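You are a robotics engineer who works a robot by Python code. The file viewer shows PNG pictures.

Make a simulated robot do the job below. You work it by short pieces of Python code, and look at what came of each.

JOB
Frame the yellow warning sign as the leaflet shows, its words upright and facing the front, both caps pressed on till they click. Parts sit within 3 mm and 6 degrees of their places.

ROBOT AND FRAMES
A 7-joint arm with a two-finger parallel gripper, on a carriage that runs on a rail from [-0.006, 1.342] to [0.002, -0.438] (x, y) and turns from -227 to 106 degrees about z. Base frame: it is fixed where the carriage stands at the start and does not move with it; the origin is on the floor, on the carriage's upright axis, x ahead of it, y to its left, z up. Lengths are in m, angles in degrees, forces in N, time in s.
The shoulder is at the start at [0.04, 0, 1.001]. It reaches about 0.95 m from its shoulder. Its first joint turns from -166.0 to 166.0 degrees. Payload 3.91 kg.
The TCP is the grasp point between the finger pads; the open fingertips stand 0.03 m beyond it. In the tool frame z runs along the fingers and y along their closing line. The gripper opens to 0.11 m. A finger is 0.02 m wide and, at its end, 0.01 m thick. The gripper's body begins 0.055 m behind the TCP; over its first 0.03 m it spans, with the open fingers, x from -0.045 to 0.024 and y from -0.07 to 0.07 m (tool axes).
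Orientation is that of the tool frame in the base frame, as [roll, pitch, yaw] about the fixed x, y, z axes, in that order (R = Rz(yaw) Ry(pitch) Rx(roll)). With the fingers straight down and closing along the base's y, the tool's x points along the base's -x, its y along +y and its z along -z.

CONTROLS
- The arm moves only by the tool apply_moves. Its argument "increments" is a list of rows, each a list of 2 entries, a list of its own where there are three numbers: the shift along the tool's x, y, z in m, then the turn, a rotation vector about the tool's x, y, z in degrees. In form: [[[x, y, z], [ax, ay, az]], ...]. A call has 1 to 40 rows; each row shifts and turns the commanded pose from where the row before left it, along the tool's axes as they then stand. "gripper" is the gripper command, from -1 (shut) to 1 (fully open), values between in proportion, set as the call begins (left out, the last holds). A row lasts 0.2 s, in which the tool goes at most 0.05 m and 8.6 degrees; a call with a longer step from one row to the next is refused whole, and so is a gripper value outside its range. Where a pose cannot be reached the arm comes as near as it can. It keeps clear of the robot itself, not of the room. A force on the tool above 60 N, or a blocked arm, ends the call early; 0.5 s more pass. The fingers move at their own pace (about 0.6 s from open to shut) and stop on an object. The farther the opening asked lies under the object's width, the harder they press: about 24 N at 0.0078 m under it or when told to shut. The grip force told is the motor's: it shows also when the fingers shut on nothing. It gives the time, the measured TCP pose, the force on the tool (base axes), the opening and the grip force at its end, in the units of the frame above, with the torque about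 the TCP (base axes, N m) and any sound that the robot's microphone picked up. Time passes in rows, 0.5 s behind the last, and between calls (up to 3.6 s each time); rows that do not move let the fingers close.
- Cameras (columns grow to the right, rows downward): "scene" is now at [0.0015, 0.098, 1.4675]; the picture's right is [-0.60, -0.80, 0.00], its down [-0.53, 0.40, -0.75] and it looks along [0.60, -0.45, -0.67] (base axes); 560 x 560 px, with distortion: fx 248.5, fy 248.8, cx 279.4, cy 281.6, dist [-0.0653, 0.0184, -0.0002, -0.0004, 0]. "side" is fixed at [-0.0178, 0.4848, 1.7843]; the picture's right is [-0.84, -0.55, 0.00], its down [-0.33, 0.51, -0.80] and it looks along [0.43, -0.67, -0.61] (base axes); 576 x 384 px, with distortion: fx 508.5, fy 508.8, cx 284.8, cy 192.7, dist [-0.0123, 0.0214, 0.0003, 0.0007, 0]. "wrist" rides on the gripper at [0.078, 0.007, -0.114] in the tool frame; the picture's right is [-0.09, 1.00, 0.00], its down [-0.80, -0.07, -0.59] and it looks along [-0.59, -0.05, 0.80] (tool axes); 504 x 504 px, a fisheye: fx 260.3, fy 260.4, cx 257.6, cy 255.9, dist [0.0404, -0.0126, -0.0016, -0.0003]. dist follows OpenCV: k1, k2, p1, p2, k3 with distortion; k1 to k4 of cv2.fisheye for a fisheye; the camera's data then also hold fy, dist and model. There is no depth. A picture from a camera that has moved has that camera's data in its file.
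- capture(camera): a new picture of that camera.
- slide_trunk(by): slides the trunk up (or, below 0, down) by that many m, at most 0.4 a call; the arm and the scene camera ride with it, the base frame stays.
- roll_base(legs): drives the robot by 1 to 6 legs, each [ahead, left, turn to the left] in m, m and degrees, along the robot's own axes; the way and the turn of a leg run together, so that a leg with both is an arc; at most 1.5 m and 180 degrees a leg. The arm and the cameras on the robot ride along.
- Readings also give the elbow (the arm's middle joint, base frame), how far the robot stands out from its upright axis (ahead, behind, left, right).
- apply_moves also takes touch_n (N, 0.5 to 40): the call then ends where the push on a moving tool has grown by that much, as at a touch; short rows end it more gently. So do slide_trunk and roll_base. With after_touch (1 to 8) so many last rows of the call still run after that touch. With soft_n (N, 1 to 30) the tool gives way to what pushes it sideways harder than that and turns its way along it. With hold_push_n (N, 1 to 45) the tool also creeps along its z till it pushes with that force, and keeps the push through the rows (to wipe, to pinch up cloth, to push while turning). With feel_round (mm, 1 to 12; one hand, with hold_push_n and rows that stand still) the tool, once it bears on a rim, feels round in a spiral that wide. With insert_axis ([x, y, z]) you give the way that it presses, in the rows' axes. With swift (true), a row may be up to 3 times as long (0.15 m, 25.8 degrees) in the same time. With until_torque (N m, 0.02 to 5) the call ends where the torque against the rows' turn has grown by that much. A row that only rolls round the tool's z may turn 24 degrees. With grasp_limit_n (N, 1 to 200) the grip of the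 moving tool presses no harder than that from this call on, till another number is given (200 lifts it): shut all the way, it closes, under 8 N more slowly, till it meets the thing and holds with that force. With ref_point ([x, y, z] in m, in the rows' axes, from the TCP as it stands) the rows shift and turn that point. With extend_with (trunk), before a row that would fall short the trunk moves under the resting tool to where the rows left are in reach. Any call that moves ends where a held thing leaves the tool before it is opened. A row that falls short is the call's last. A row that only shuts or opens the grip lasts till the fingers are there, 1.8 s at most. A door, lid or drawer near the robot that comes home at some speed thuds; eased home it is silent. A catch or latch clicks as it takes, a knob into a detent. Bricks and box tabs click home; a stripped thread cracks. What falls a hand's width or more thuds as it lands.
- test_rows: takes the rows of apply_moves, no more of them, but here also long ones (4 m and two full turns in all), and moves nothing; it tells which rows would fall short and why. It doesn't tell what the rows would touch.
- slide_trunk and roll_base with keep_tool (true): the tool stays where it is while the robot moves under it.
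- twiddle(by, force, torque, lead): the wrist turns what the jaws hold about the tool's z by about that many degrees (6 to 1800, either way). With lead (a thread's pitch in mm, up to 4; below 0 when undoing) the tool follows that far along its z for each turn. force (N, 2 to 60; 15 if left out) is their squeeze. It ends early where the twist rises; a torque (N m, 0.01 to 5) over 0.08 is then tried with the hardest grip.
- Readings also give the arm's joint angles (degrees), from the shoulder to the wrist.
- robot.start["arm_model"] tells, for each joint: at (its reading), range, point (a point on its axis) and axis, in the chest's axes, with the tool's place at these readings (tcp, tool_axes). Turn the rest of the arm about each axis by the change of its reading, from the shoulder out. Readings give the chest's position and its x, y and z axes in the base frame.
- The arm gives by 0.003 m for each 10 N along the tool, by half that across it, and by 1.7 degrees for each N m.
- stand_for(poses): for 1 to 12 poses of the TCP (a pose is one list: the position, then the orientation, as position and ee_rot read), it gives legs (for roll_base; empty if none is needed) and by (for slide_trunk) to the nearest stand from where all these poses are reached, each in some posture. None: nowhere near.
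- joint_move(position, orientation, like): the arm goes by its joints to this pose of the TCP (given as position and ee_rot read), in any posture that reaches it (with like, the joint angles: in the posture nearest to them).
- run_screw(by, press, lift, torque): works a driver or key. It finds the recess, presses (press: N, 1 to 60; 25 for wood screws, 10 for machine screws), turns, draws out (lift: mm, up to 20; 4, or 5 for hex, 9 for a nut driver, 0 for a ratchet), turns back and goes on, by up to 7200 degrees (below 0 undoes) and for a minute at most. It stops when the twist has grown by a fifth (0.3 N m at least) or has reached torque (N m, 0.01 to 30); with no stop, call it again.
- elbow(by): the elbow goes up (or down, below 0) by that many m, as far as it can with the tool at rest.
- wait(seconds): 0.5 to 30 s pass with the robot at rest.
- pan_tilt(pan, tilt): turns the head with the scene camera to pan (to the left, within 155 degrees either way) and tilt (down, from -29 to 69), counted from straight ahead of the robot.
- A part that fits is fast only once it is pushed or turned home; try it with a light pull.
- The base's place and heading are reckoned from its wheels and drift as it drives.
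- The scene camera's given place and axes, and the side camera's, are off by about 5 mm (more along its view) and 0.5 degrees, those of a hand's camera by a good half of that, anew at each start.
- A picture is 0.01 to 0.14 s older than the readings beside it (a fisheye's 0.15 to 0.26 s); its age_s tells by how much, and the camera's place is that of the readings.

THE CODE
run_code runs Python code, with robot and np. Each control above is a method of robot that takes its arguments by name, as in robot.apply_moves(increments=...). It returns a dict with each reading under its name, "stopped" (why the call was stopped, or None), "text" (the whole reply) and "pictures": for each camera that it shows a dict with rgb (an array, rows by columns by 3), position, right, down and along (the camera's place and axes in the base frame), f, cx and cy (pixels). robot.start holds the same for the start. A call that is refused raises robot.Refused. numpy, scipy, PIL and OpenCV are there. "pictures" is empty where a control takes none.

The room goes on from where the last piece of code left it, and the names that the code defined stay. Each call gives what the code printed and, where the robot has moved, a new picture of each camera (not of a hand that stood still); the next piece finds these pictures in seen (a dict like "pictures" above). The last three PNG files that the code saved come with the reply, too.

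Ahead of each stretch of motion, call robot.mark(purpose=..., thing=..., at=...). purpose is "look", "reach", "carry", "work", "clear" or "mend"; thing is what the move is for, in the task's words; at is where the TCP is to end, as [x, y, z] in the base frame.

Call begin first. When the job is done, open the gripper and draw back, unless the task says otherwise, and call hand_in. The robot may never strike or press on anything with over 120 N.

Request:
begin()

```text
The code runs in /workdir/runs/start0.
clock: 0.0
position: [0.029, -0.5489, 1.0076]
ee_rot: [180.0, 0.0, 180.0]
contact_force: [-0.4, 0.1, 0.3]
moment: [0.02, -0.03, 0.01]
gripper_width: 0.1099
gripper_force: 0.1
joint angles: [87.6, 26.7, -4.9, 87.2, 2.4, 66.2, -93.0]
elbow: [0.0439, -0.2071, 1.3251]
trunk travel left (down, up): [-0.446, 0.144]
robot x, y, heading: [-0.0017, -0.001, -0.3]
stands out: [0.209, 0.209, 1.553, 0.648]
chest position: [0.001, -0.0007, 1.001]
chest axes: [[1.0, 0.0, 0.0], [0.0, 1.0, 0.0], [0.0, 0.0, 1.0]]
head pan, tilt: [-37.0, 41.8]
at 0 s; pictures: scene, wrist, side
```

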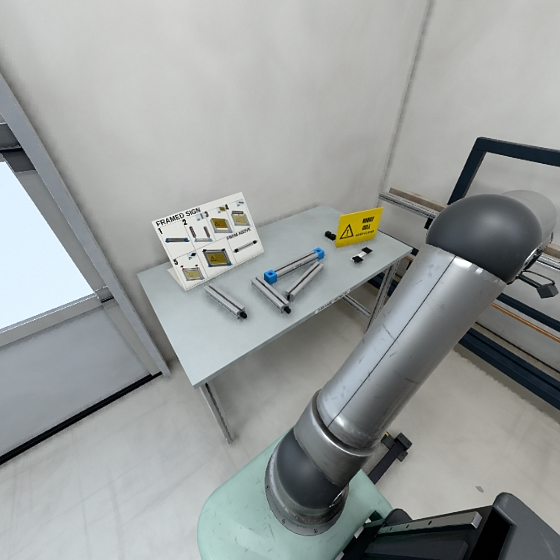

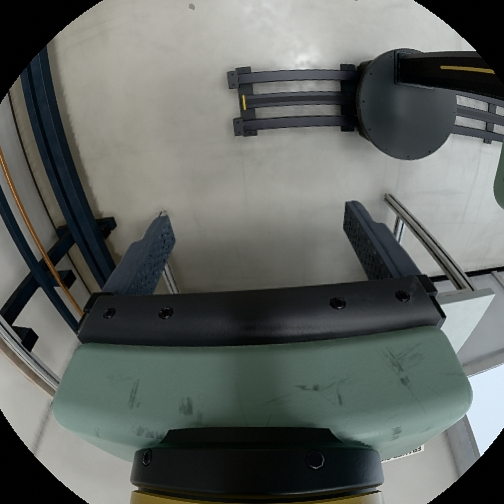

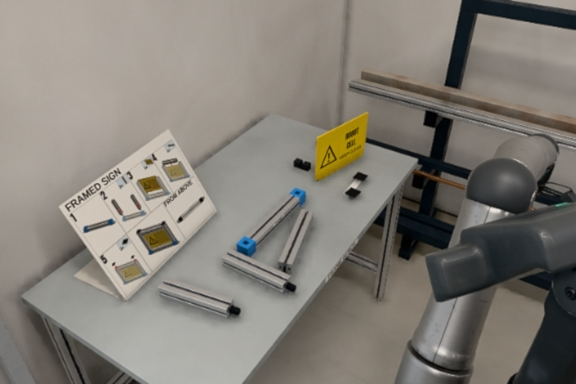

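```python
from PIL import Image
import cv2
S=robot.start
print(S.keys())
print(S['arm_model'])
for k,p in S['pictures'].items():
    print(k,{a:(b if a!='rgb' else b.shape) for a,b in p.items()})
def crop(p,box,s,name):
    im=Image.fromarray(p['rgb']).crop(box)
    im=im.resize((im.width*s,im.height*s),Image.LANCZOS); im.save(name)
crop(S['pictures']['side'],(50,120,230,310),6,'a.png')
crop(S['pictures']['side'],(140,100,400,330),5,'b.png')
crop(S['pictures']['scene'],(140,180,400,340),5,'c.png')
```

```text
dict_keys(['stopped', 'text', 'clock', 'position', 'ee_rot', 'contact_force', 'moment', 'gripper_width', 'gripper_force', 'joint angles', 'elbow', 'trunk travel left (down, up)', 'robot x, y, heading', 'stands out', 'chest position', 'chest axes', 'head pan, tilt', 'pictures', 'arm_model'])
{'at': [87.65, 26.66, -4.86, 87.23, 2.38, 66.21, -92.95], 'range': [[-164.0, 164.0], [-84.0, 118.0], [-147.0, 147.0], [2.0, 147.0], [-164.0, 164.0], [-115.0, 115.0], [-172.0, 172.0]], 'point': [[0.04, 0.0, -0.16], [0.04, 0.0, 0.0], [0.0421, -0.0511, 0.1019], [0.0452, -0.2041, 0.3227], [0.0405, -0.3247, 0.3108], [0.029, -0.5484, 0.2121], [0.029, -0.5484, 0.1421]], 'axis': [[0.0, 0.0, -1.0], [0.9992, 0.0411, 0.0], [0.0184, -0.4483, 0.8937], [0.9987, -0.0347, -0.038], [-0.0471, -0.9138, -0.4033], [0.9987, -0.0515, 0.0], [0.0, 0.0, -1.0]], 'slides': [False, False, False, False, False, False, False], 'tcp': [0.029, -0.5484, 0.0071], 'tool_axes': [[-1.0, 0.0, 0.0], [0.0, 1.0, 0.0], [0.0, 0.0, -1.0]]}
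scene {'position': array([0.0015, 0.098 , 1.4675]), 'right': array([-0.6018, -0.7986,  0.    ]), 'down': array([-0.5326,  0.4013, -0.7452]), 'along': array([ 0.5951, -0.4485, -0.6669]), 'f': 248.5, 'cx': 279.4, 'cy': 281.6, 'fy': 248.8, 'dist': array([-0.0653,  0.0184, -0.0002, -0.0004,  0.    ]), 'model': 'radial', 'age_s': 0.042, 'rgb': (560, 560, 3)}
wrist {'position': array([-0.0498, -0.5435,  1.1219]), 'right': array([0.0897, 0.996 , 0.0013]), 'down': array([ 0.8007, -0.0728,  0.5946]), 'along': array([ 0.5923, -0.0523, -0.804 ]), 'f': 260.3, 'cx': 257.6, 'cy': 255.9, 'fy': 260.4, 'dist': array([ 0.0404, -0.0126, -0.0016, -0.0003]), 'model': 'fisheye', 'age_s': 0.184, 'rgb': (504, 504, 3)}
side {'position': array([-0.0178,  0.4848,  1.7843]), 'right': array([-0.8379, -0.5458,  0.    ]), 'down': array([-0.3307,  0.5077, -0.7955]), 'along': array([ 0.4342, -0.6666, -0.6059]), 'f': 508.5, 'cx': 284.8, 'cy': 192.7, 'fy': 508.8, 'dist': array([-0.0123,  0.0214,  0.0003,  0.0007,  0.    ]), 'model': 'radial', 'age_s': 0.087, 'rgb': (384, 576, 3)}
at 0 s; pictures: a.png, b.png, c.png
```

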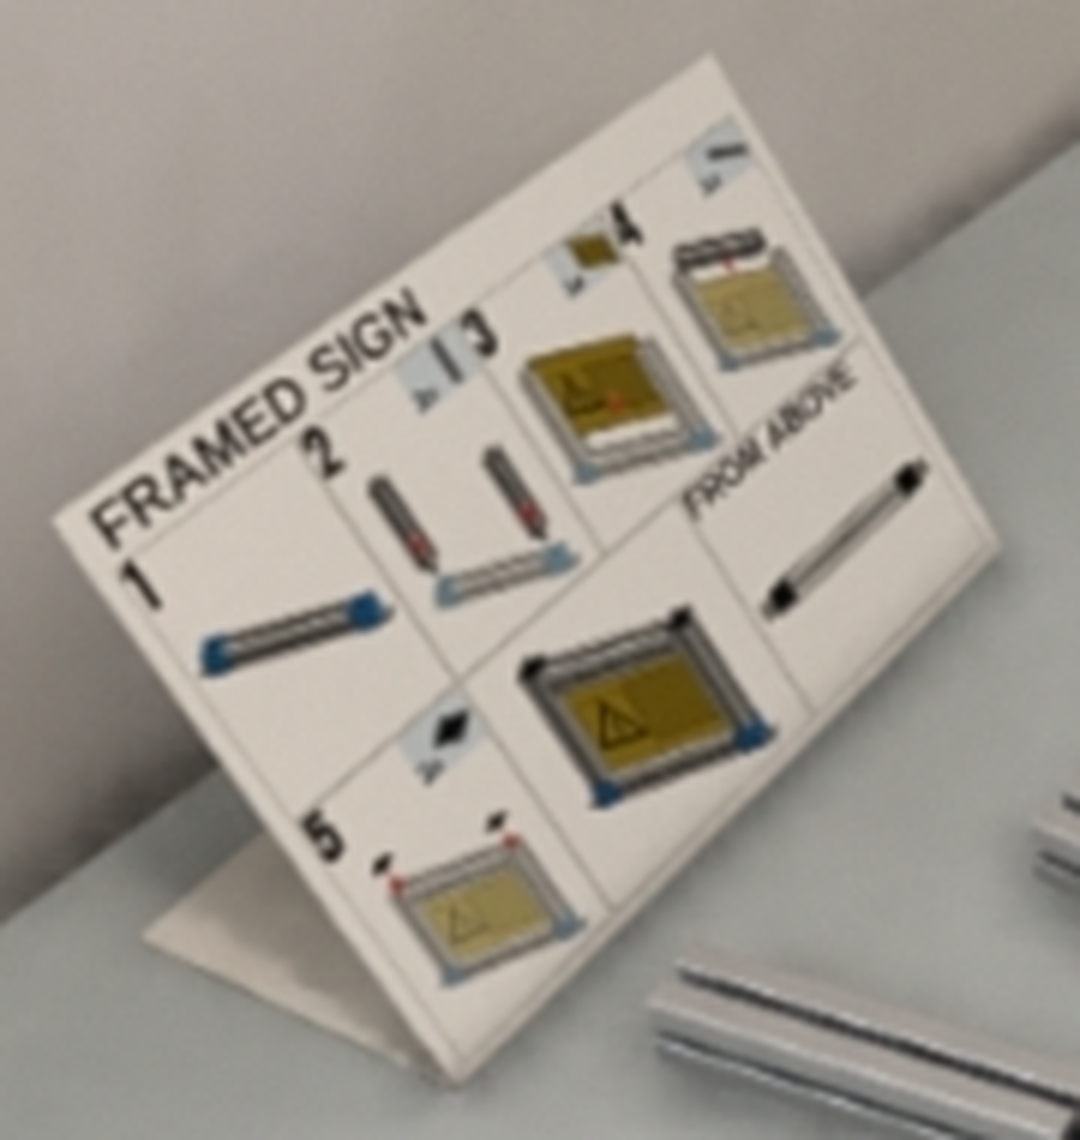

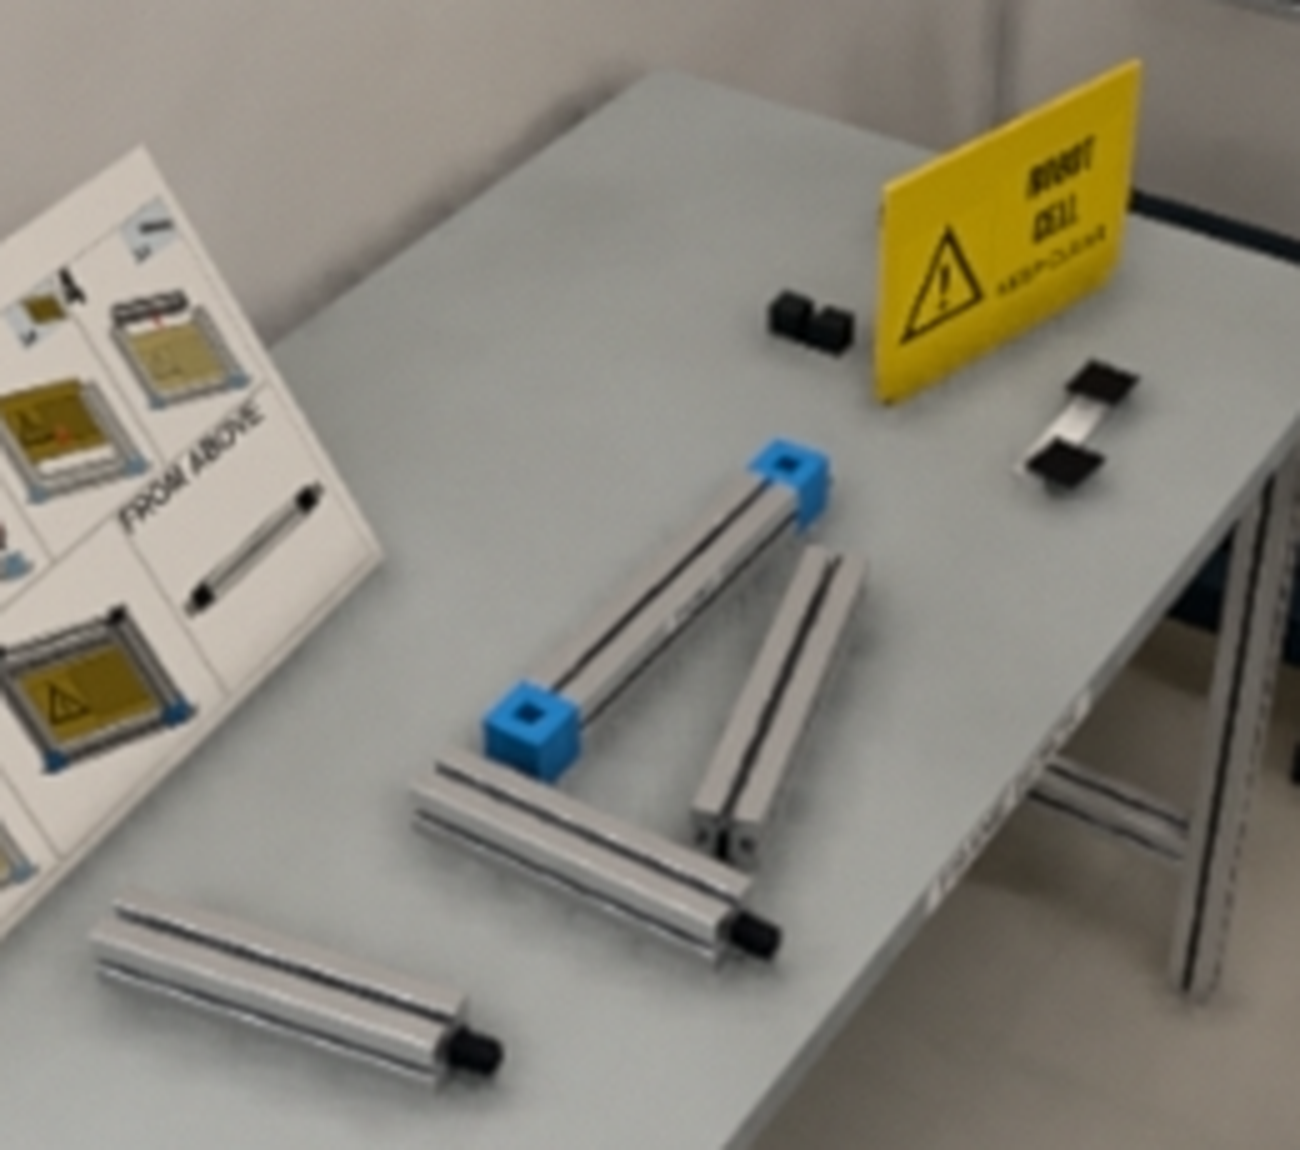

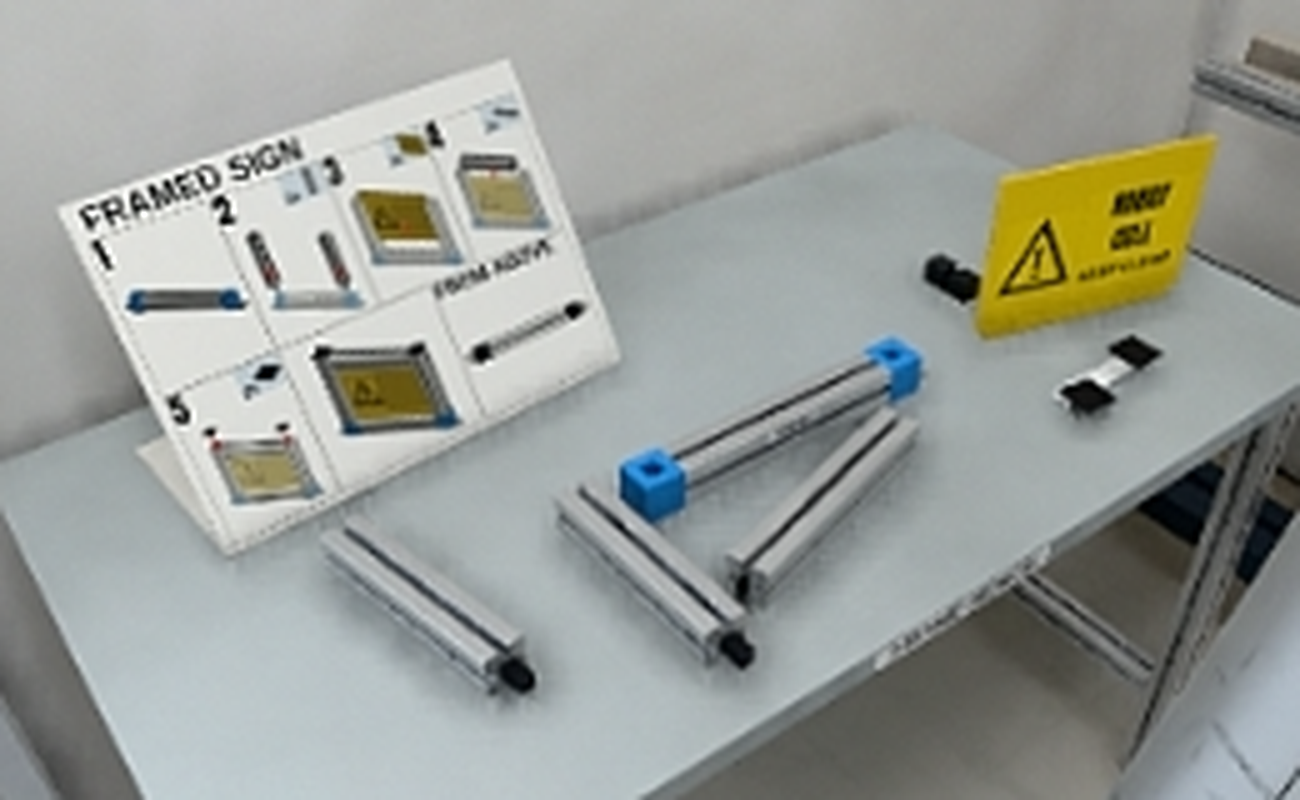

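```python
from scipy.spatial.transform import Rotation as Rot
from scipy.optimize import least_squares
from PIL import ImageDraw
np.set_printoptions(precision=4,suppress=True,linewidth=150)
def K(p): return np.array([[p['f'],0,p['cx']],[0,p['fy'],p['cy']],[0,0,1.]])
def Rc(p):
    M=np.array([p['right'],p['down'],p['along']],float)
    u,s,v=np.linalg.svd(M); return u@v
def ray(p,uv):
    a=np.array(uv,float).reshape(-1,1,2)
    if p['model']=='fisheye': n=cv2.fisheye.undistortPoints(a,K(p),np.array(p['dist'],float))
    else: n=cv2.undistortPointsIter(a,K(p),np.array(p['dist'],float),None,None,(3,100,1e-9))
    n=n.reshape(-1,2); d=np.c_[n,np.ones(len(n))]@Rc(p); d/=np.linalg.norm(d,axis=1)[:,None]
    return d[0] if np.ndim(uv)==1 else d
def proj(p,X):
    X=np.array(X,float); one=X.ndim==1
    c=(X.reshape(-1,3)-p['position'])@Rc(p).T
    d=p['dist']
    if p['model']=='fisheye':
        r=np.hypot(c[:,0],c[:,1]); th=np.arctan2(r,c[:,2]); td=th*(1+d[0]*th**2+d[1]*th**4+d[2]*th**6+d[3]*th**8)
        x=c[:,0]/np.maximum(r,1e-12)*td; y=c[:,1]/np.maximum(r,1e-12)*td
    else:
        a=c[:,0]/c[:,2]; b=c[:,1]/c[:,2]; r2=a*a+b*b; k=1+d[0]*r2+d[1]*r2**2+d[4]*r2**3
        x=a*k+2*d[2]*a*b+d[3]*(r2+2*a*a); y=b*k+d[2]*(r2+2*b*b)+2*d[3]*a*b
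    o=np.c_[p['f']*x+p['cx'],p['fy']*y+p['cy']]
    return o[0] if one else o
def onz(p,uv,z):
    d=ray(p,uv); return p['position']+d*(z-p['position'][2])/d[2]
def tri(obs):
    A=np.zeros((3,3));b=np.zeros(3)
    for p,uv in obs:
        d=ray(p,uv); M=np.eye(3)-np.outer(d,d); A+=M; b+=M@p['position']
    X=np.linalg.solve(A,b)
    return X,[np.round(proj(p,X)-uv,1) for p,uv in obs]
sc0=S['pictures']['scene']; sd0=S['pictures']['side']
def B(u,v): return (140+(u+.5)/5-.5,100+(v+.5)/5-.5)
def C(u,v): return (140+(u+.5)/5-.5,180+(v+.5)/5-.5)
pts={'holeL':((530,712),(652,468)),'holeR':((787,463),(893,353)),'signTL':((886,186),(1001,175)),'signTR':((1140,60),(1216,135)),'signBL':((882,404),(981,338)),
'capN':((1065,463),(1088,395)),'capF':((1102,382),(1135,350)),'leafTR':((142,146),(508,59)),'leafBR':((384,556),(621,364)),'tabFar':((660,68),(918,121)),
'p1tip':((492,1055),(524,682)),'p2tip':((770,940),(744,657))}
for k,(b,c) in pts.items():
    print(k,*tri([(sd0,B(*b)),(sc0,C(*c))]))
```

```text
holeL [ 0.654  -0.3438  0.8054] [array([ 0.1, -1.2]), array([-0.2,  0.8])]
holeR [ 0.6501 -0.6129  0.8116] [array([ 0.3, -0.9]), array([-0.3,  0.6])]
signTL [ 0.6473 -0.7217  0.9599] [array([ 0.3, -0.5]), array([-0.3,  0.3])]
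signTR [ 0.5869 -0.9589  0.9577] [array([ 0.1, -0.1]), array([-0.,  0.])]
signBL [ 0.6581 -0.7484  0.7707] [array([ 0.2, -0.4]), array([-0.2,  0.3])]
capN [ 0.5076 -0.7211  0.801 ] [array([ 0.3, -0.7]), array([-0.3,  0.4])]
capF [ 0.5263 -0.8117  0.8029] [array([ 0.3, -0.5]), array([-0.3,  0.3])]
leafTR [ 0.9875 -0.4265  1.0256] [array([ 0.3, -0.8]), array([-0.3,  0.5])]
leafBR [ 0.8428 -0.4403  0.7657] [array([ 0.1, -0.4]), array([-0.1,  0.2])]
tabFar [ 1.0308 -1.0269  0.7897] [array([ 0., -0.]), array([-0.,  0.])]
p1tip [ 0.5335 -0.147   0.7873] [array([-0.2, -1.3]), array([-0.1,  0.9])]
p2tip [ 0.4576 -0.286   0.7882] [array([-0.2, -1.2]), array([-0.1,  0.9])]
at 0 s; pictures: none, as the robot has not moved
```

```python
def rect(p,O,U,V,nu,nv,res):
    u=(np.arange(nu)+.5)*res; v=(np.arange(nv)+.5)*res
    G=np.array(O)[None,None]+v[:,None,None]*np.array(V)+u[None,:,None]*np.array(U)
    uv=proj(p,G.reshape(-1,3)).reshape(nv,nu,2).astype(np.float32)
    return cv2.remap(p['rgb'],uv[...,0],uv[...,1],cv2.INTER_CUBIC)
def top(p,z,x0,x1,y0,y1,res,name=None,step=0.05,gain=1):
    # image: up=+x, right=-y
    im=rect(p,[x1,y1,z],[0,-1,0],[-1,0,0],int(round((y1-y0)/res)),int(round((x1-x0)/res)),res)
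    im=Image.fromarray(np.clip(im*float(gain),0,255).astype(np.uint8)); d=ImageDraw.Draw(im)
    if step:
        xs=np.arange(np.ceil(x0/step)*step,x1,step); ys=np.arange(np.ceil(y0/step)*step,y1,step)
        for x in xs:
            d.text((2,(x1-x)/res),'%.3f'%x,fill=(255,0,0))
            for y in ys:
                a,b=(y1-y)/res,(x1-x)/res; d.line([a-4,b,a+4,b],fill=(255,0,0)); d.line([a,b-4,a,b+4],fill=(255,0,0))
        for y in ys: d.text(((y1-y)/res,2),'%.3f'%y,fill=(255,0,0))
    if name: im.save(name)
    return im
top(sd0,0.80,0.35,0.9,-1.05,0.0,0.0008,'a.png'); top(sc0,0.80,0.35,0.9,-1.05,0.0,0.0008,'b.png')
def A(u,v): return (50+(u+.5)/6-.5,120+(v+.5)/6-.5)
src=np.float32([A(52,520),A(712,54),A(1000,548),A(456,1085)])
H=cv2.getPerspectiveTransform(src,np.float32([[0,0],[1300,0],[1300,1000],[0,1000]]))
Image.fromarray(cv2.warpPerspective(sd0['rgb'],H,(1300,1000),flags=cv2.INTER_CUBIC)).save('c.png')
```

```text
at 0 s; pictures: a.png, b.png, c.png
```

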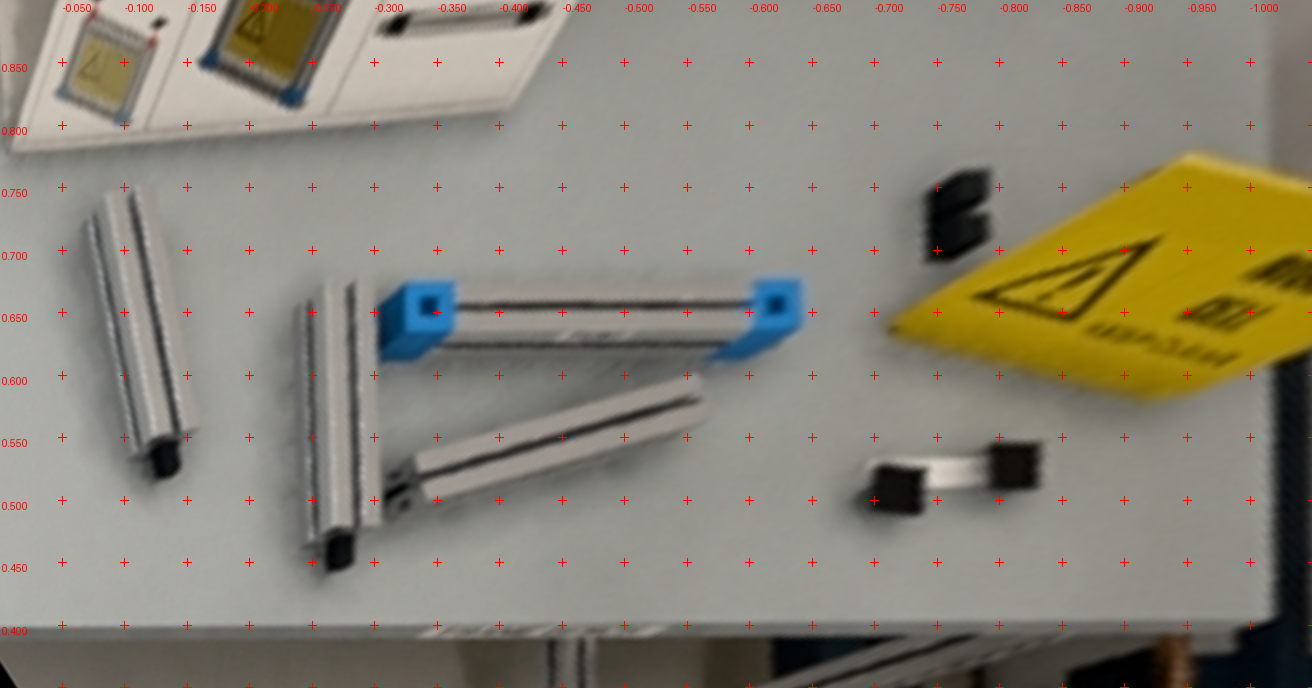

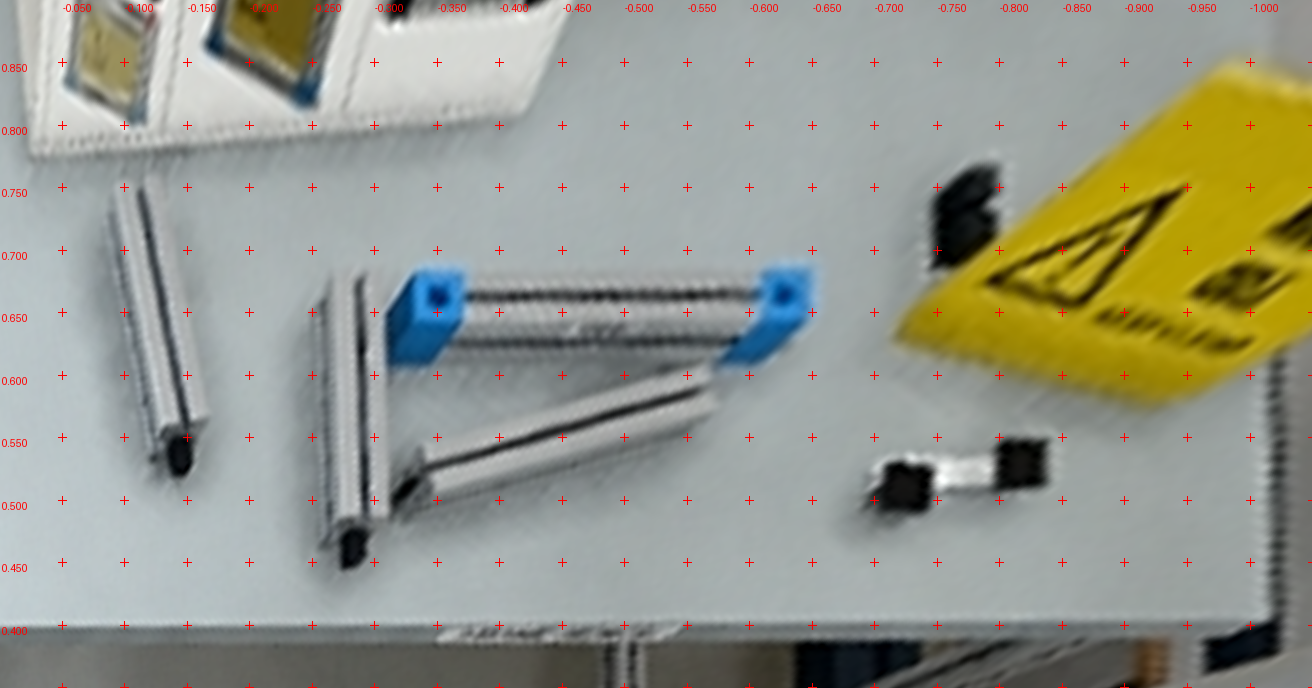

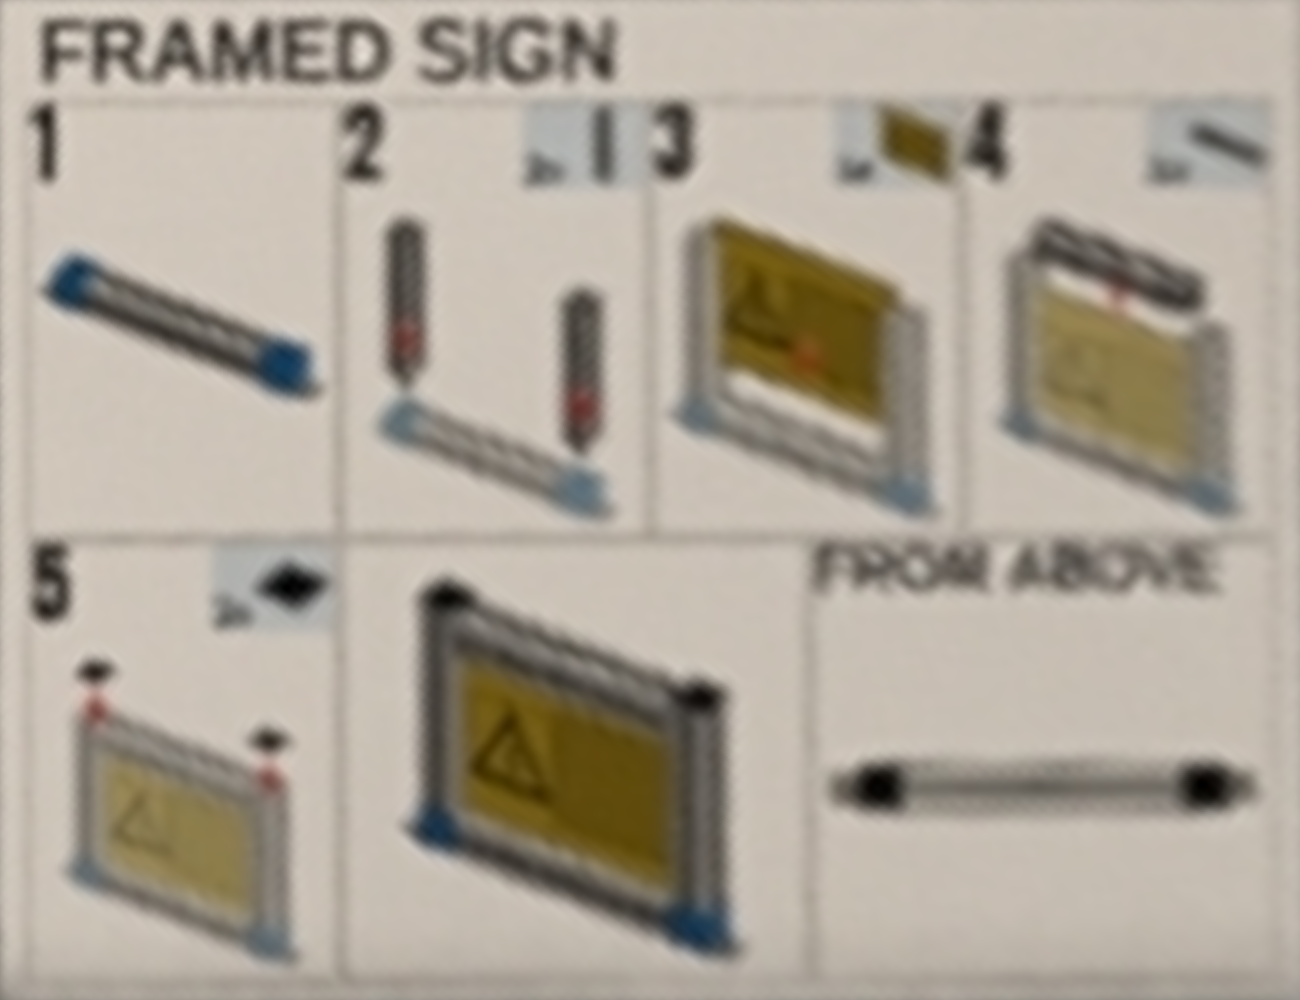

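```python
crop(sd0,(150,225,310,325),8,'a.png')
crop(sd0,(280,105,390,215),10,'b.png')
crop(sc0,(310,200,390,270),14,'c.png')
```

```text
at 0 s; pictures: a.png, b.png, c.png
```

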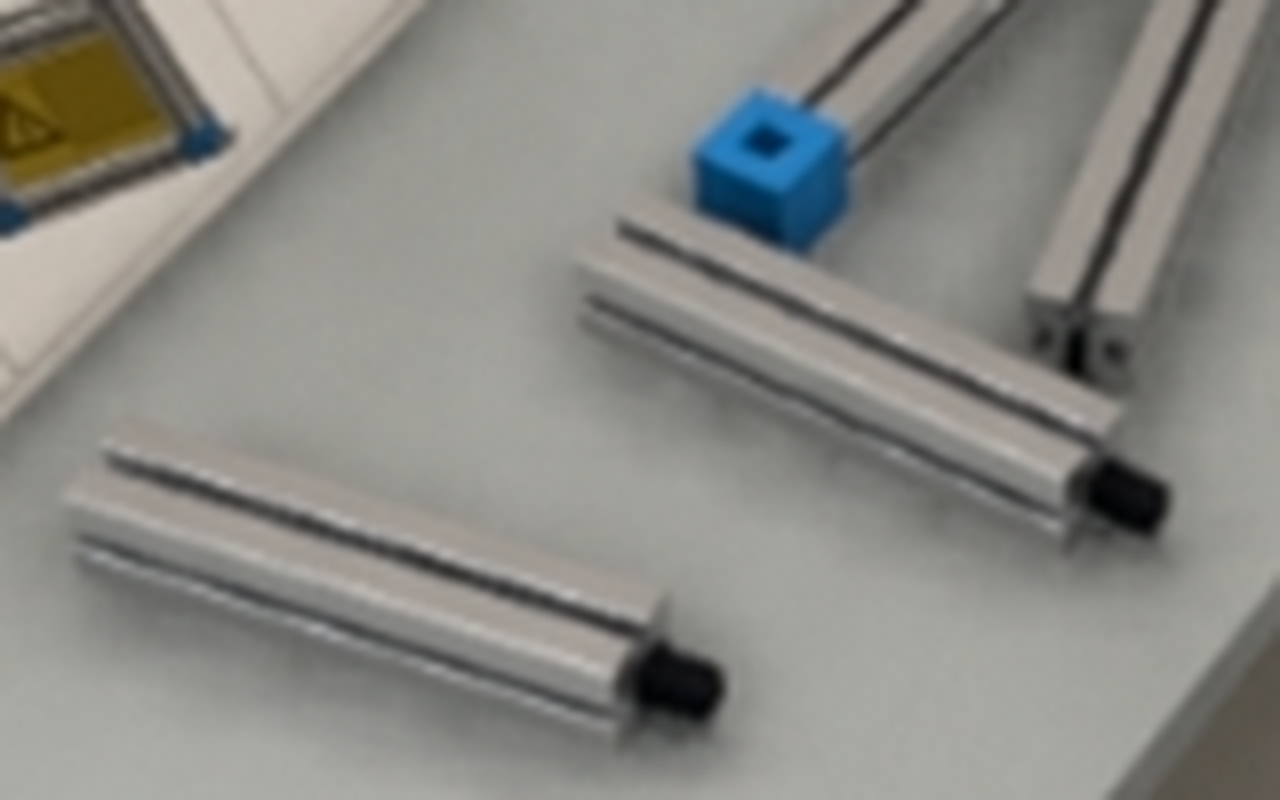

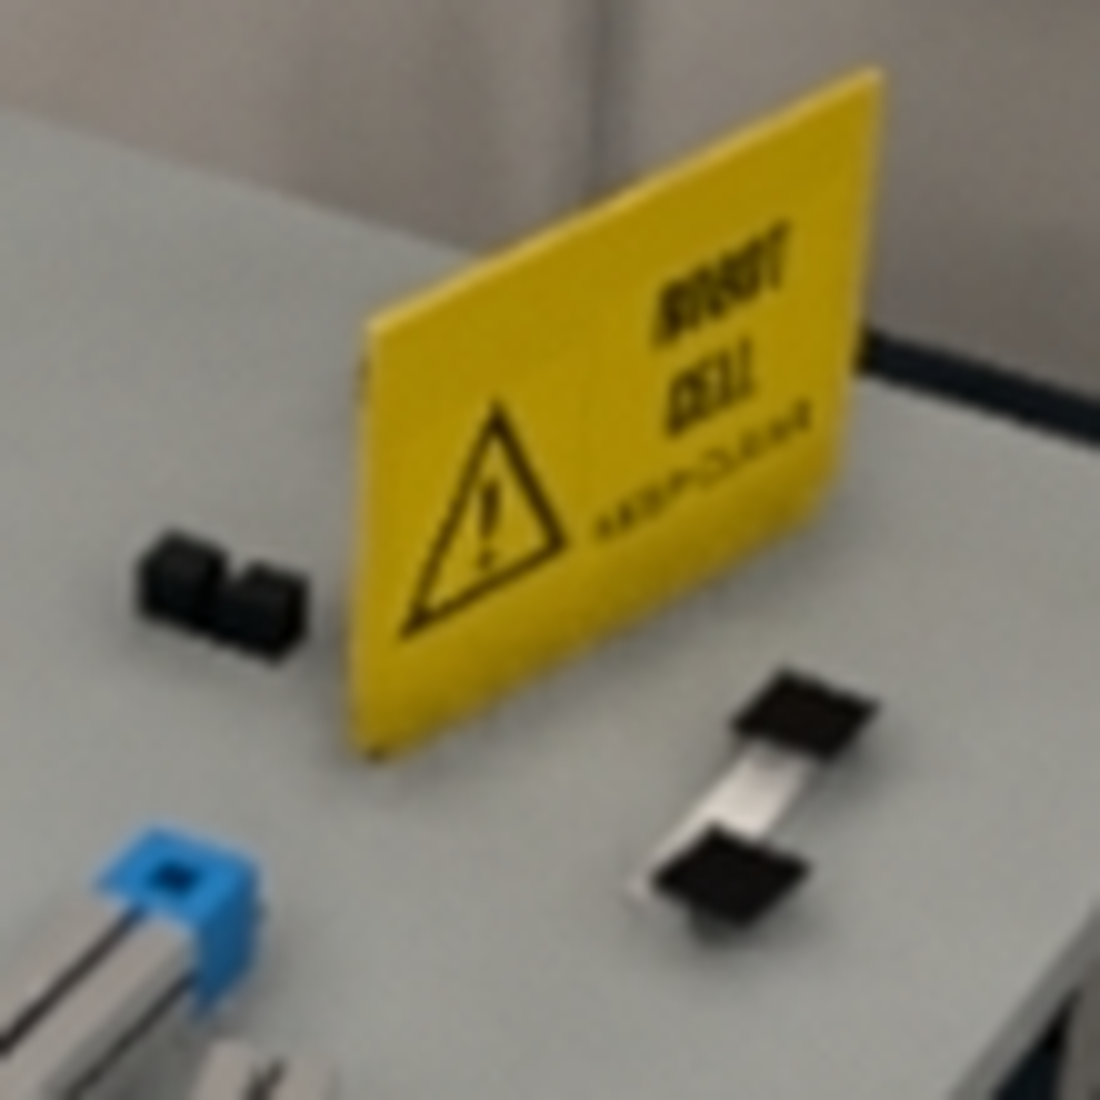

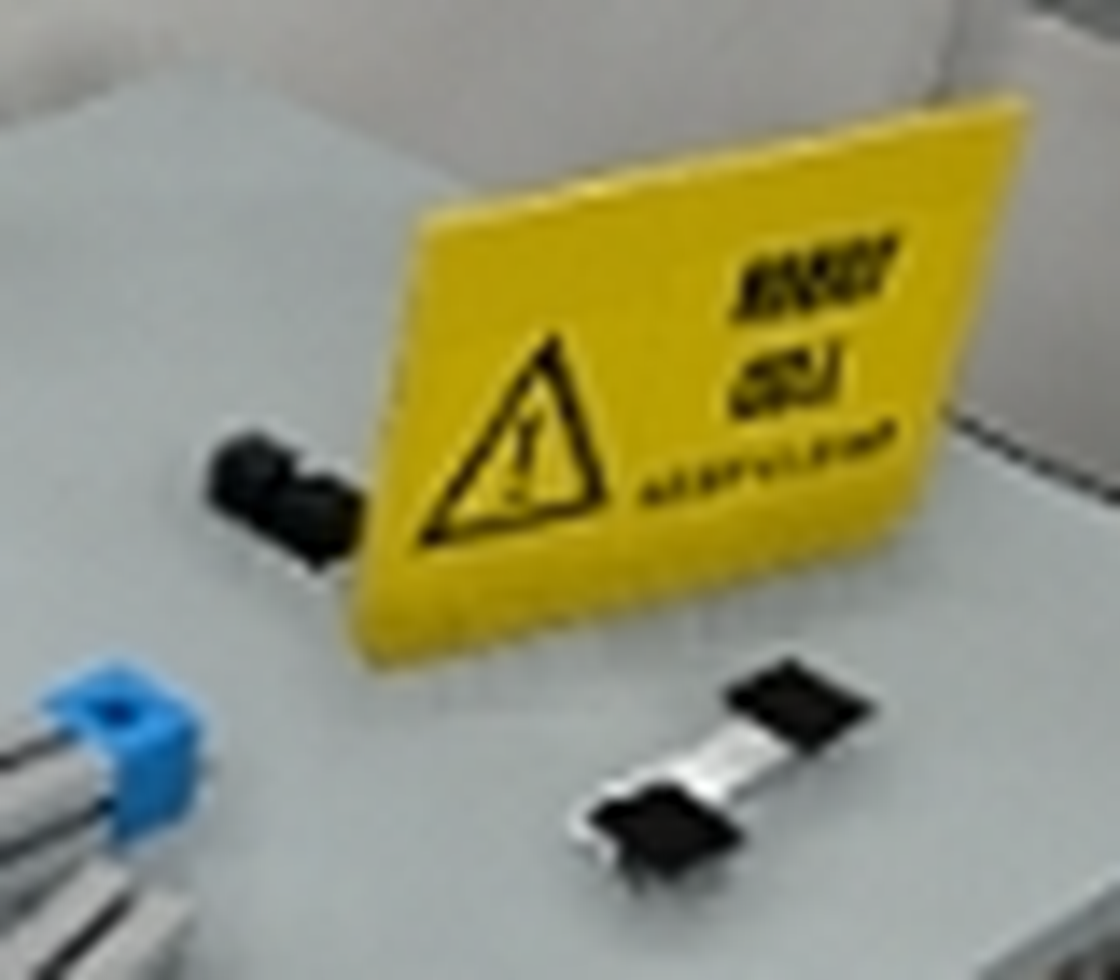

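```python
from scipy.spatial.transform import Slerp
def RM(e): return Rot.from_euler('xyz',e,degrees=True).as_matrix()
def EU(R): return Rot.from_matrix(R).as_euler('xyz',degrees=True)
def Rz(a): return Rot.from_euler('z',a,degrees=True).as_matrix()
def Ry(a): return Rot.from_euler('y',a,degrees=True).as_matrix()
def Rx(a): return Rot.from_euler('x',a,degrees=True).as_matrix()
def rv(R): return Rot.from_matrix(R).as_rotvec(degrees=True)
DOWN=RM([180,0,180])
class St: pass
st=St(); st.p=np.array(S['position'],float); st.R=RM(S['ee_rot']); st.last=S
LOG=[]
def path_rows(wps,v=0.04,w=7.0,blend=0.03,ease=True,p0=None,R0=None):
    P=[st.p if p0 is None else np.array(p0,float)]+[np.array(a,float) for a,_ in wps]; Rs=[st.R if R0 is None else R0]+[b for _,b in wps]
    L=[max(np.linalg.norm(P[i+1]-P[i])/v,np.linalg.norm(rv(Rs[i].T@Rs[i+1]))/w,1e-3) for i in range(len(P)-1)]
    T=np.r_[0,np.cumsum(L)]; sl=Slerp(T,Rot.from_matrix(np.array(Rs))); P=np.array(P)
    lin=lambda t: np.array([np.interp(t,T,P[:,k]) for k in range(3)])
    def pos(t):
        for i in range(1,len(P)-1):
            h=min(blend/v,L[i-1]/2,L[i]/2)
            if h>0 and abs(t-T[i])<h:
                s=(t-T[i]+h)/(2*h); return (1-s)**2*lin(T[i]-h)+2*s*(1-s)*P[i]+s*s*lin(T[i]+h)
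        return lin(t)
    n=max(1,int(np.ceil(T[-1])))
    while True:
        wt=np.ones(n)
        if ease:
            i=np.arange(n); wt=np.minimum(1,np.minimum(i+1,n-i)/2.6)
        if wt.sum()/wt.max()>=T[-1]-1e-9 and (not ease or wt.sum()>=T[-1]*0.95): break
        n+=1
    ts=np.clip(np.cumsum(wt)/wt.sum()*T[-1],0,T[-1])
    rows=[];p=P[0];R=Rs[0]
    for t in ts:
        q=pos(t);Q=sl(t).as_matrix()
        rows.append([(R.T@(q-p)).tolist(),rv(R.T@Q).tolist()]);p,R=q,Q
    return rows
def show(r):
    print('pos',r['position'],'rot',r['ee_rot'],'F',r['contact_force'],'M',r['moment'],'w',r['gripper_width'],'gf',r['gripper_force'],'stop',r['stopped'])
    print('  J',r['joint angles'],'chest',r['chest position'],'dp',np.round((np.array(r['position'])-st.p)*1000,1),'dr',np.round(rv(RM(r['ee_rot'])@st.R.T),2))
    ex={k:v for k,v in r.items() if k not in S}
    if ex: print('  ',ex)
def G(width): return float(np.clip(width/0.11*2-1,-1,1))
def go(wps,tag=None,v=0.04,w=7.0,blend=0.03,ease=True,still=0,**kw):
    rows=path_rows(wps,v,w,blend,ease)+[[[0,0,0],[0,0,0]]]*still
    r=robot.apply_moves(increments=rows,**kw)
    st.p=np.array(wps[-1][0],float); st.R=wps[-1][1]; st.last=r
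    show(r)
    if r['stopped']: print(r['text']); st.p=np.array(r['position'],float); st.R=RM(r['ee_rot'])
    LOG.append(r)
    if tag: snap(tag)
    return r
V={}
def snap(tag):
    d={}
    for c in ('wrist','scene','side'):
        r=robot.capture(camera=c); d[c]=r['pictures'][c]
    d['p']=np.array(st.last['position'],float); d['R']=RM(st.last['ee_rot']); d['cp']=st.p.copy(); d['cR']=st.R.copy(); V[tag]=d
def test(wps,**k):
    r=robot.test_rows(increments=path_rows(wps,**k)); print(r['text'])
Rp1=Rz(10.5)@Ry(25)@DOWN
print(Rp1)
test([([0.50,-0.47,1.03],DOWN),([0.62,-0.30,0.98],Rz(5)@Ry(12)@DOWN),([0.69,-0.12,0.89],Rp1),([0.655,-0.128,0.805],Rp1)])
robot.mark(purpose='reach',thing='first post',at=[0.655,-0.128,0.805])
r=go([([0.52,-0.47,1.02],DOWN)],tag='w1',gripper=G(0.08))
print(r['text'])
crop(V['w1']['wrist'],(0,0,504,320),3,'a.png')
```

```text
[[-0.8911 -0.1822 -0.4155]
 [-0.1652  0.9833 -0.077 ]
 [ 0.4226  0.     -0.9063]]
every row is in reach
pos [0.5193, -0.4689, 1.0184] rot [180.0, -0.1, 180.0] F [-0.3, 0.1, 0.5] M [0.0, 0.02, 0.01] w 0.0799 gf 0.0 stop None
  J [44.9, 48.5, 1.2, 47.7, -0.9, 83.9, -44.0] chest [0.001, -0.0007, 1.001] dp [-0.7  1.1 -1.6] dr [ 0.   0.1 -0. ]
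   {"joints allow a turn about the tool's z of": [230.0, -140.0]}
clock: 3.5
position: [0.5193, -0.4689, 1.0184]
ee_rot: [180.0, -0.1, 180.0]
contact_force: [-0.3, 0.1, 0.5]
moment: [0.0, 0.02, 0.01]
gripper_width: 0.0799
gripper_force: 0.0
joint angles: [44.9, 48.5, 1.2, 47.7, -0.9, 83.9, -44.0]
elbow: [0.2612, -0.2184, 1.2259]
joints allow a turn about the tool's z of: [230.0, -140.0]
trunk travel left (down, up): [-0.446, 0.144]
robot x, y, heading: [-0.0017, -0.001, -0.3]
stands out: [0.575, 0.209, 1.553, 0.648]
chest position: [0.001, -0.0007, 1.001]
chest axes: [[1.0, 0.0, 0.0001], [0.0, 1.0, 0.0], [-0.0001, 0.0, 1.0]]
head pan, tilt: [-37.0, 41.8]
at 4 s; pictures: scene, wrist, side, a.png
```

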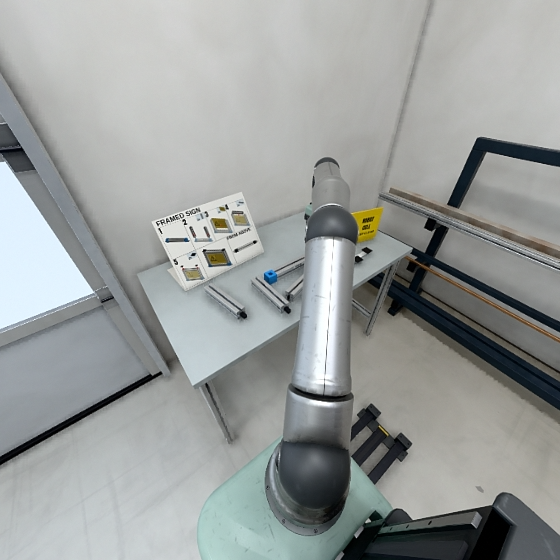

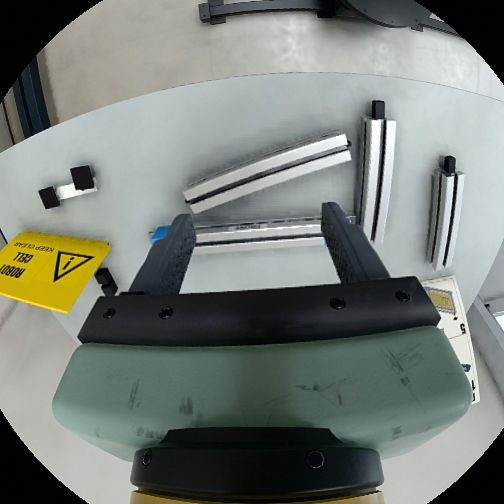

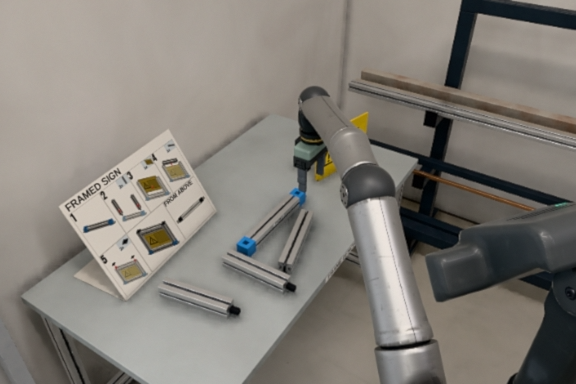

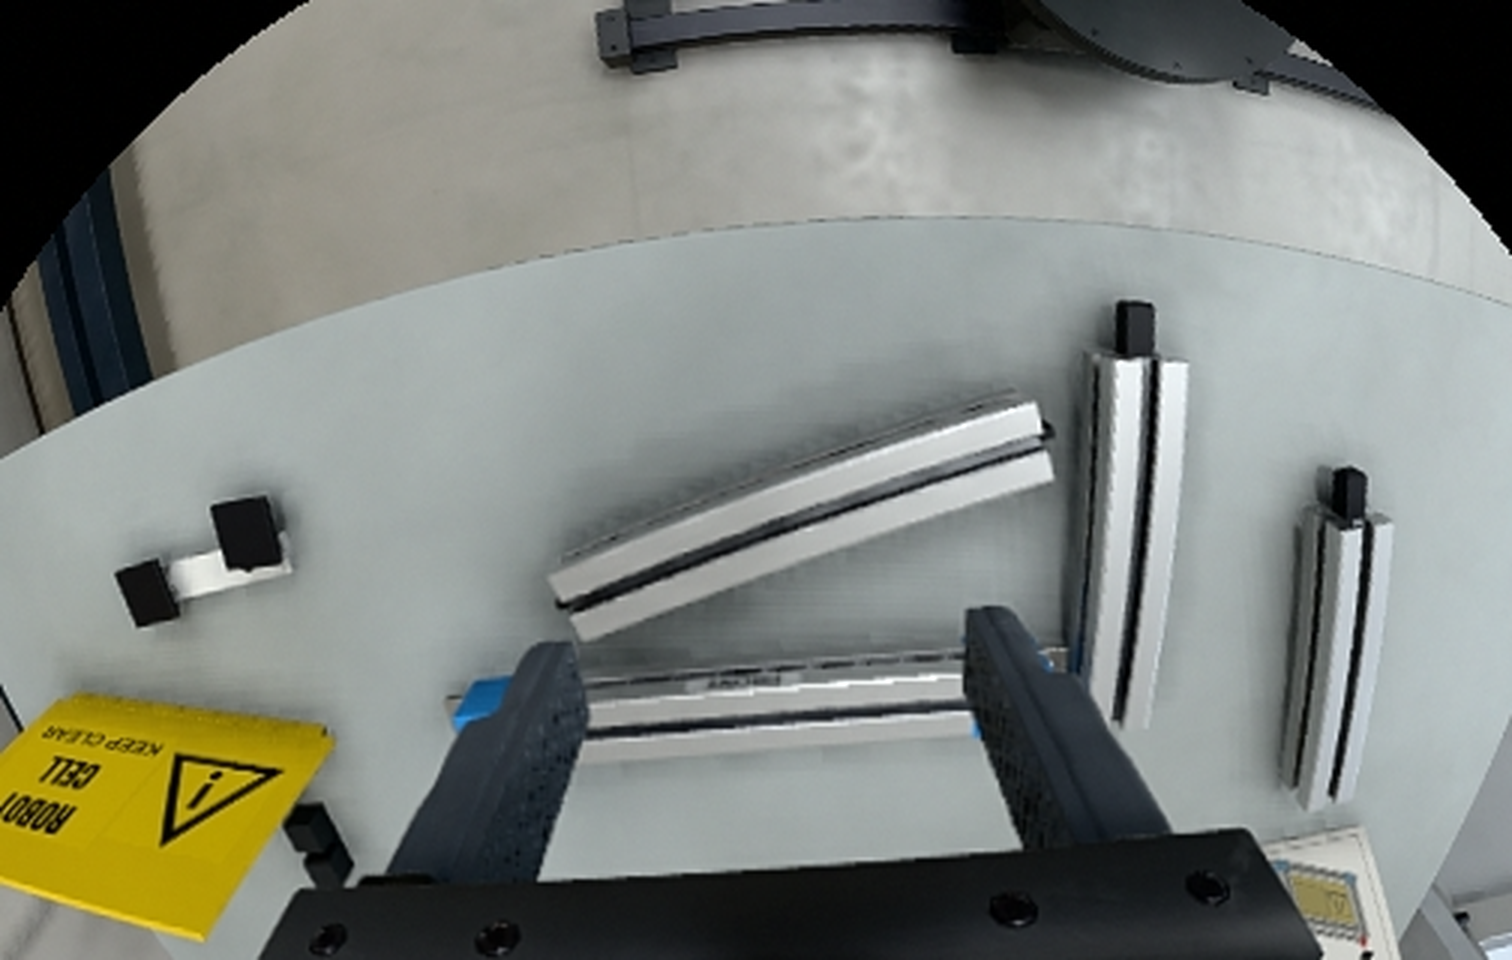

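```python
r=go([([0.635,-0.33,0.955],Rz(5)@Ry(12)@DOWN)],tag='w2')
crop(V['w2']['wrist'],(0,0,504,320),3,'a.png')
top(V['w2']['wrist'],0.81,0.42,0.82,-0.68,-0.05,0.0004,'b.png');top(V['w1']['wrist'],0.81,0.42,0.82,-0.68,-0.05,0.0004,'c.png')
```

```text
pos [0.6346, -0.3294, 0.9549] rot [180.0, -12.1, -174.9] F [0.5, 0.6, -0.8] M [-0.03, 0.02, 0.02] w 0.0799 gf 0.0 stop None
  J [26.9, 62.3, -0.3, 32.0, -6.2, 95.9, -32.4] chest [0.0007, -0.0007, 1.0011] dp [-0.4  0.6 -0.1] dr [-0.01  0.1   0.1 ]
   {"joints allow a turn about the tool's z of": [210.0, -150.0]}
at 5 s; pictures: scene, wrist, side, a.png, b.png, c.png
```

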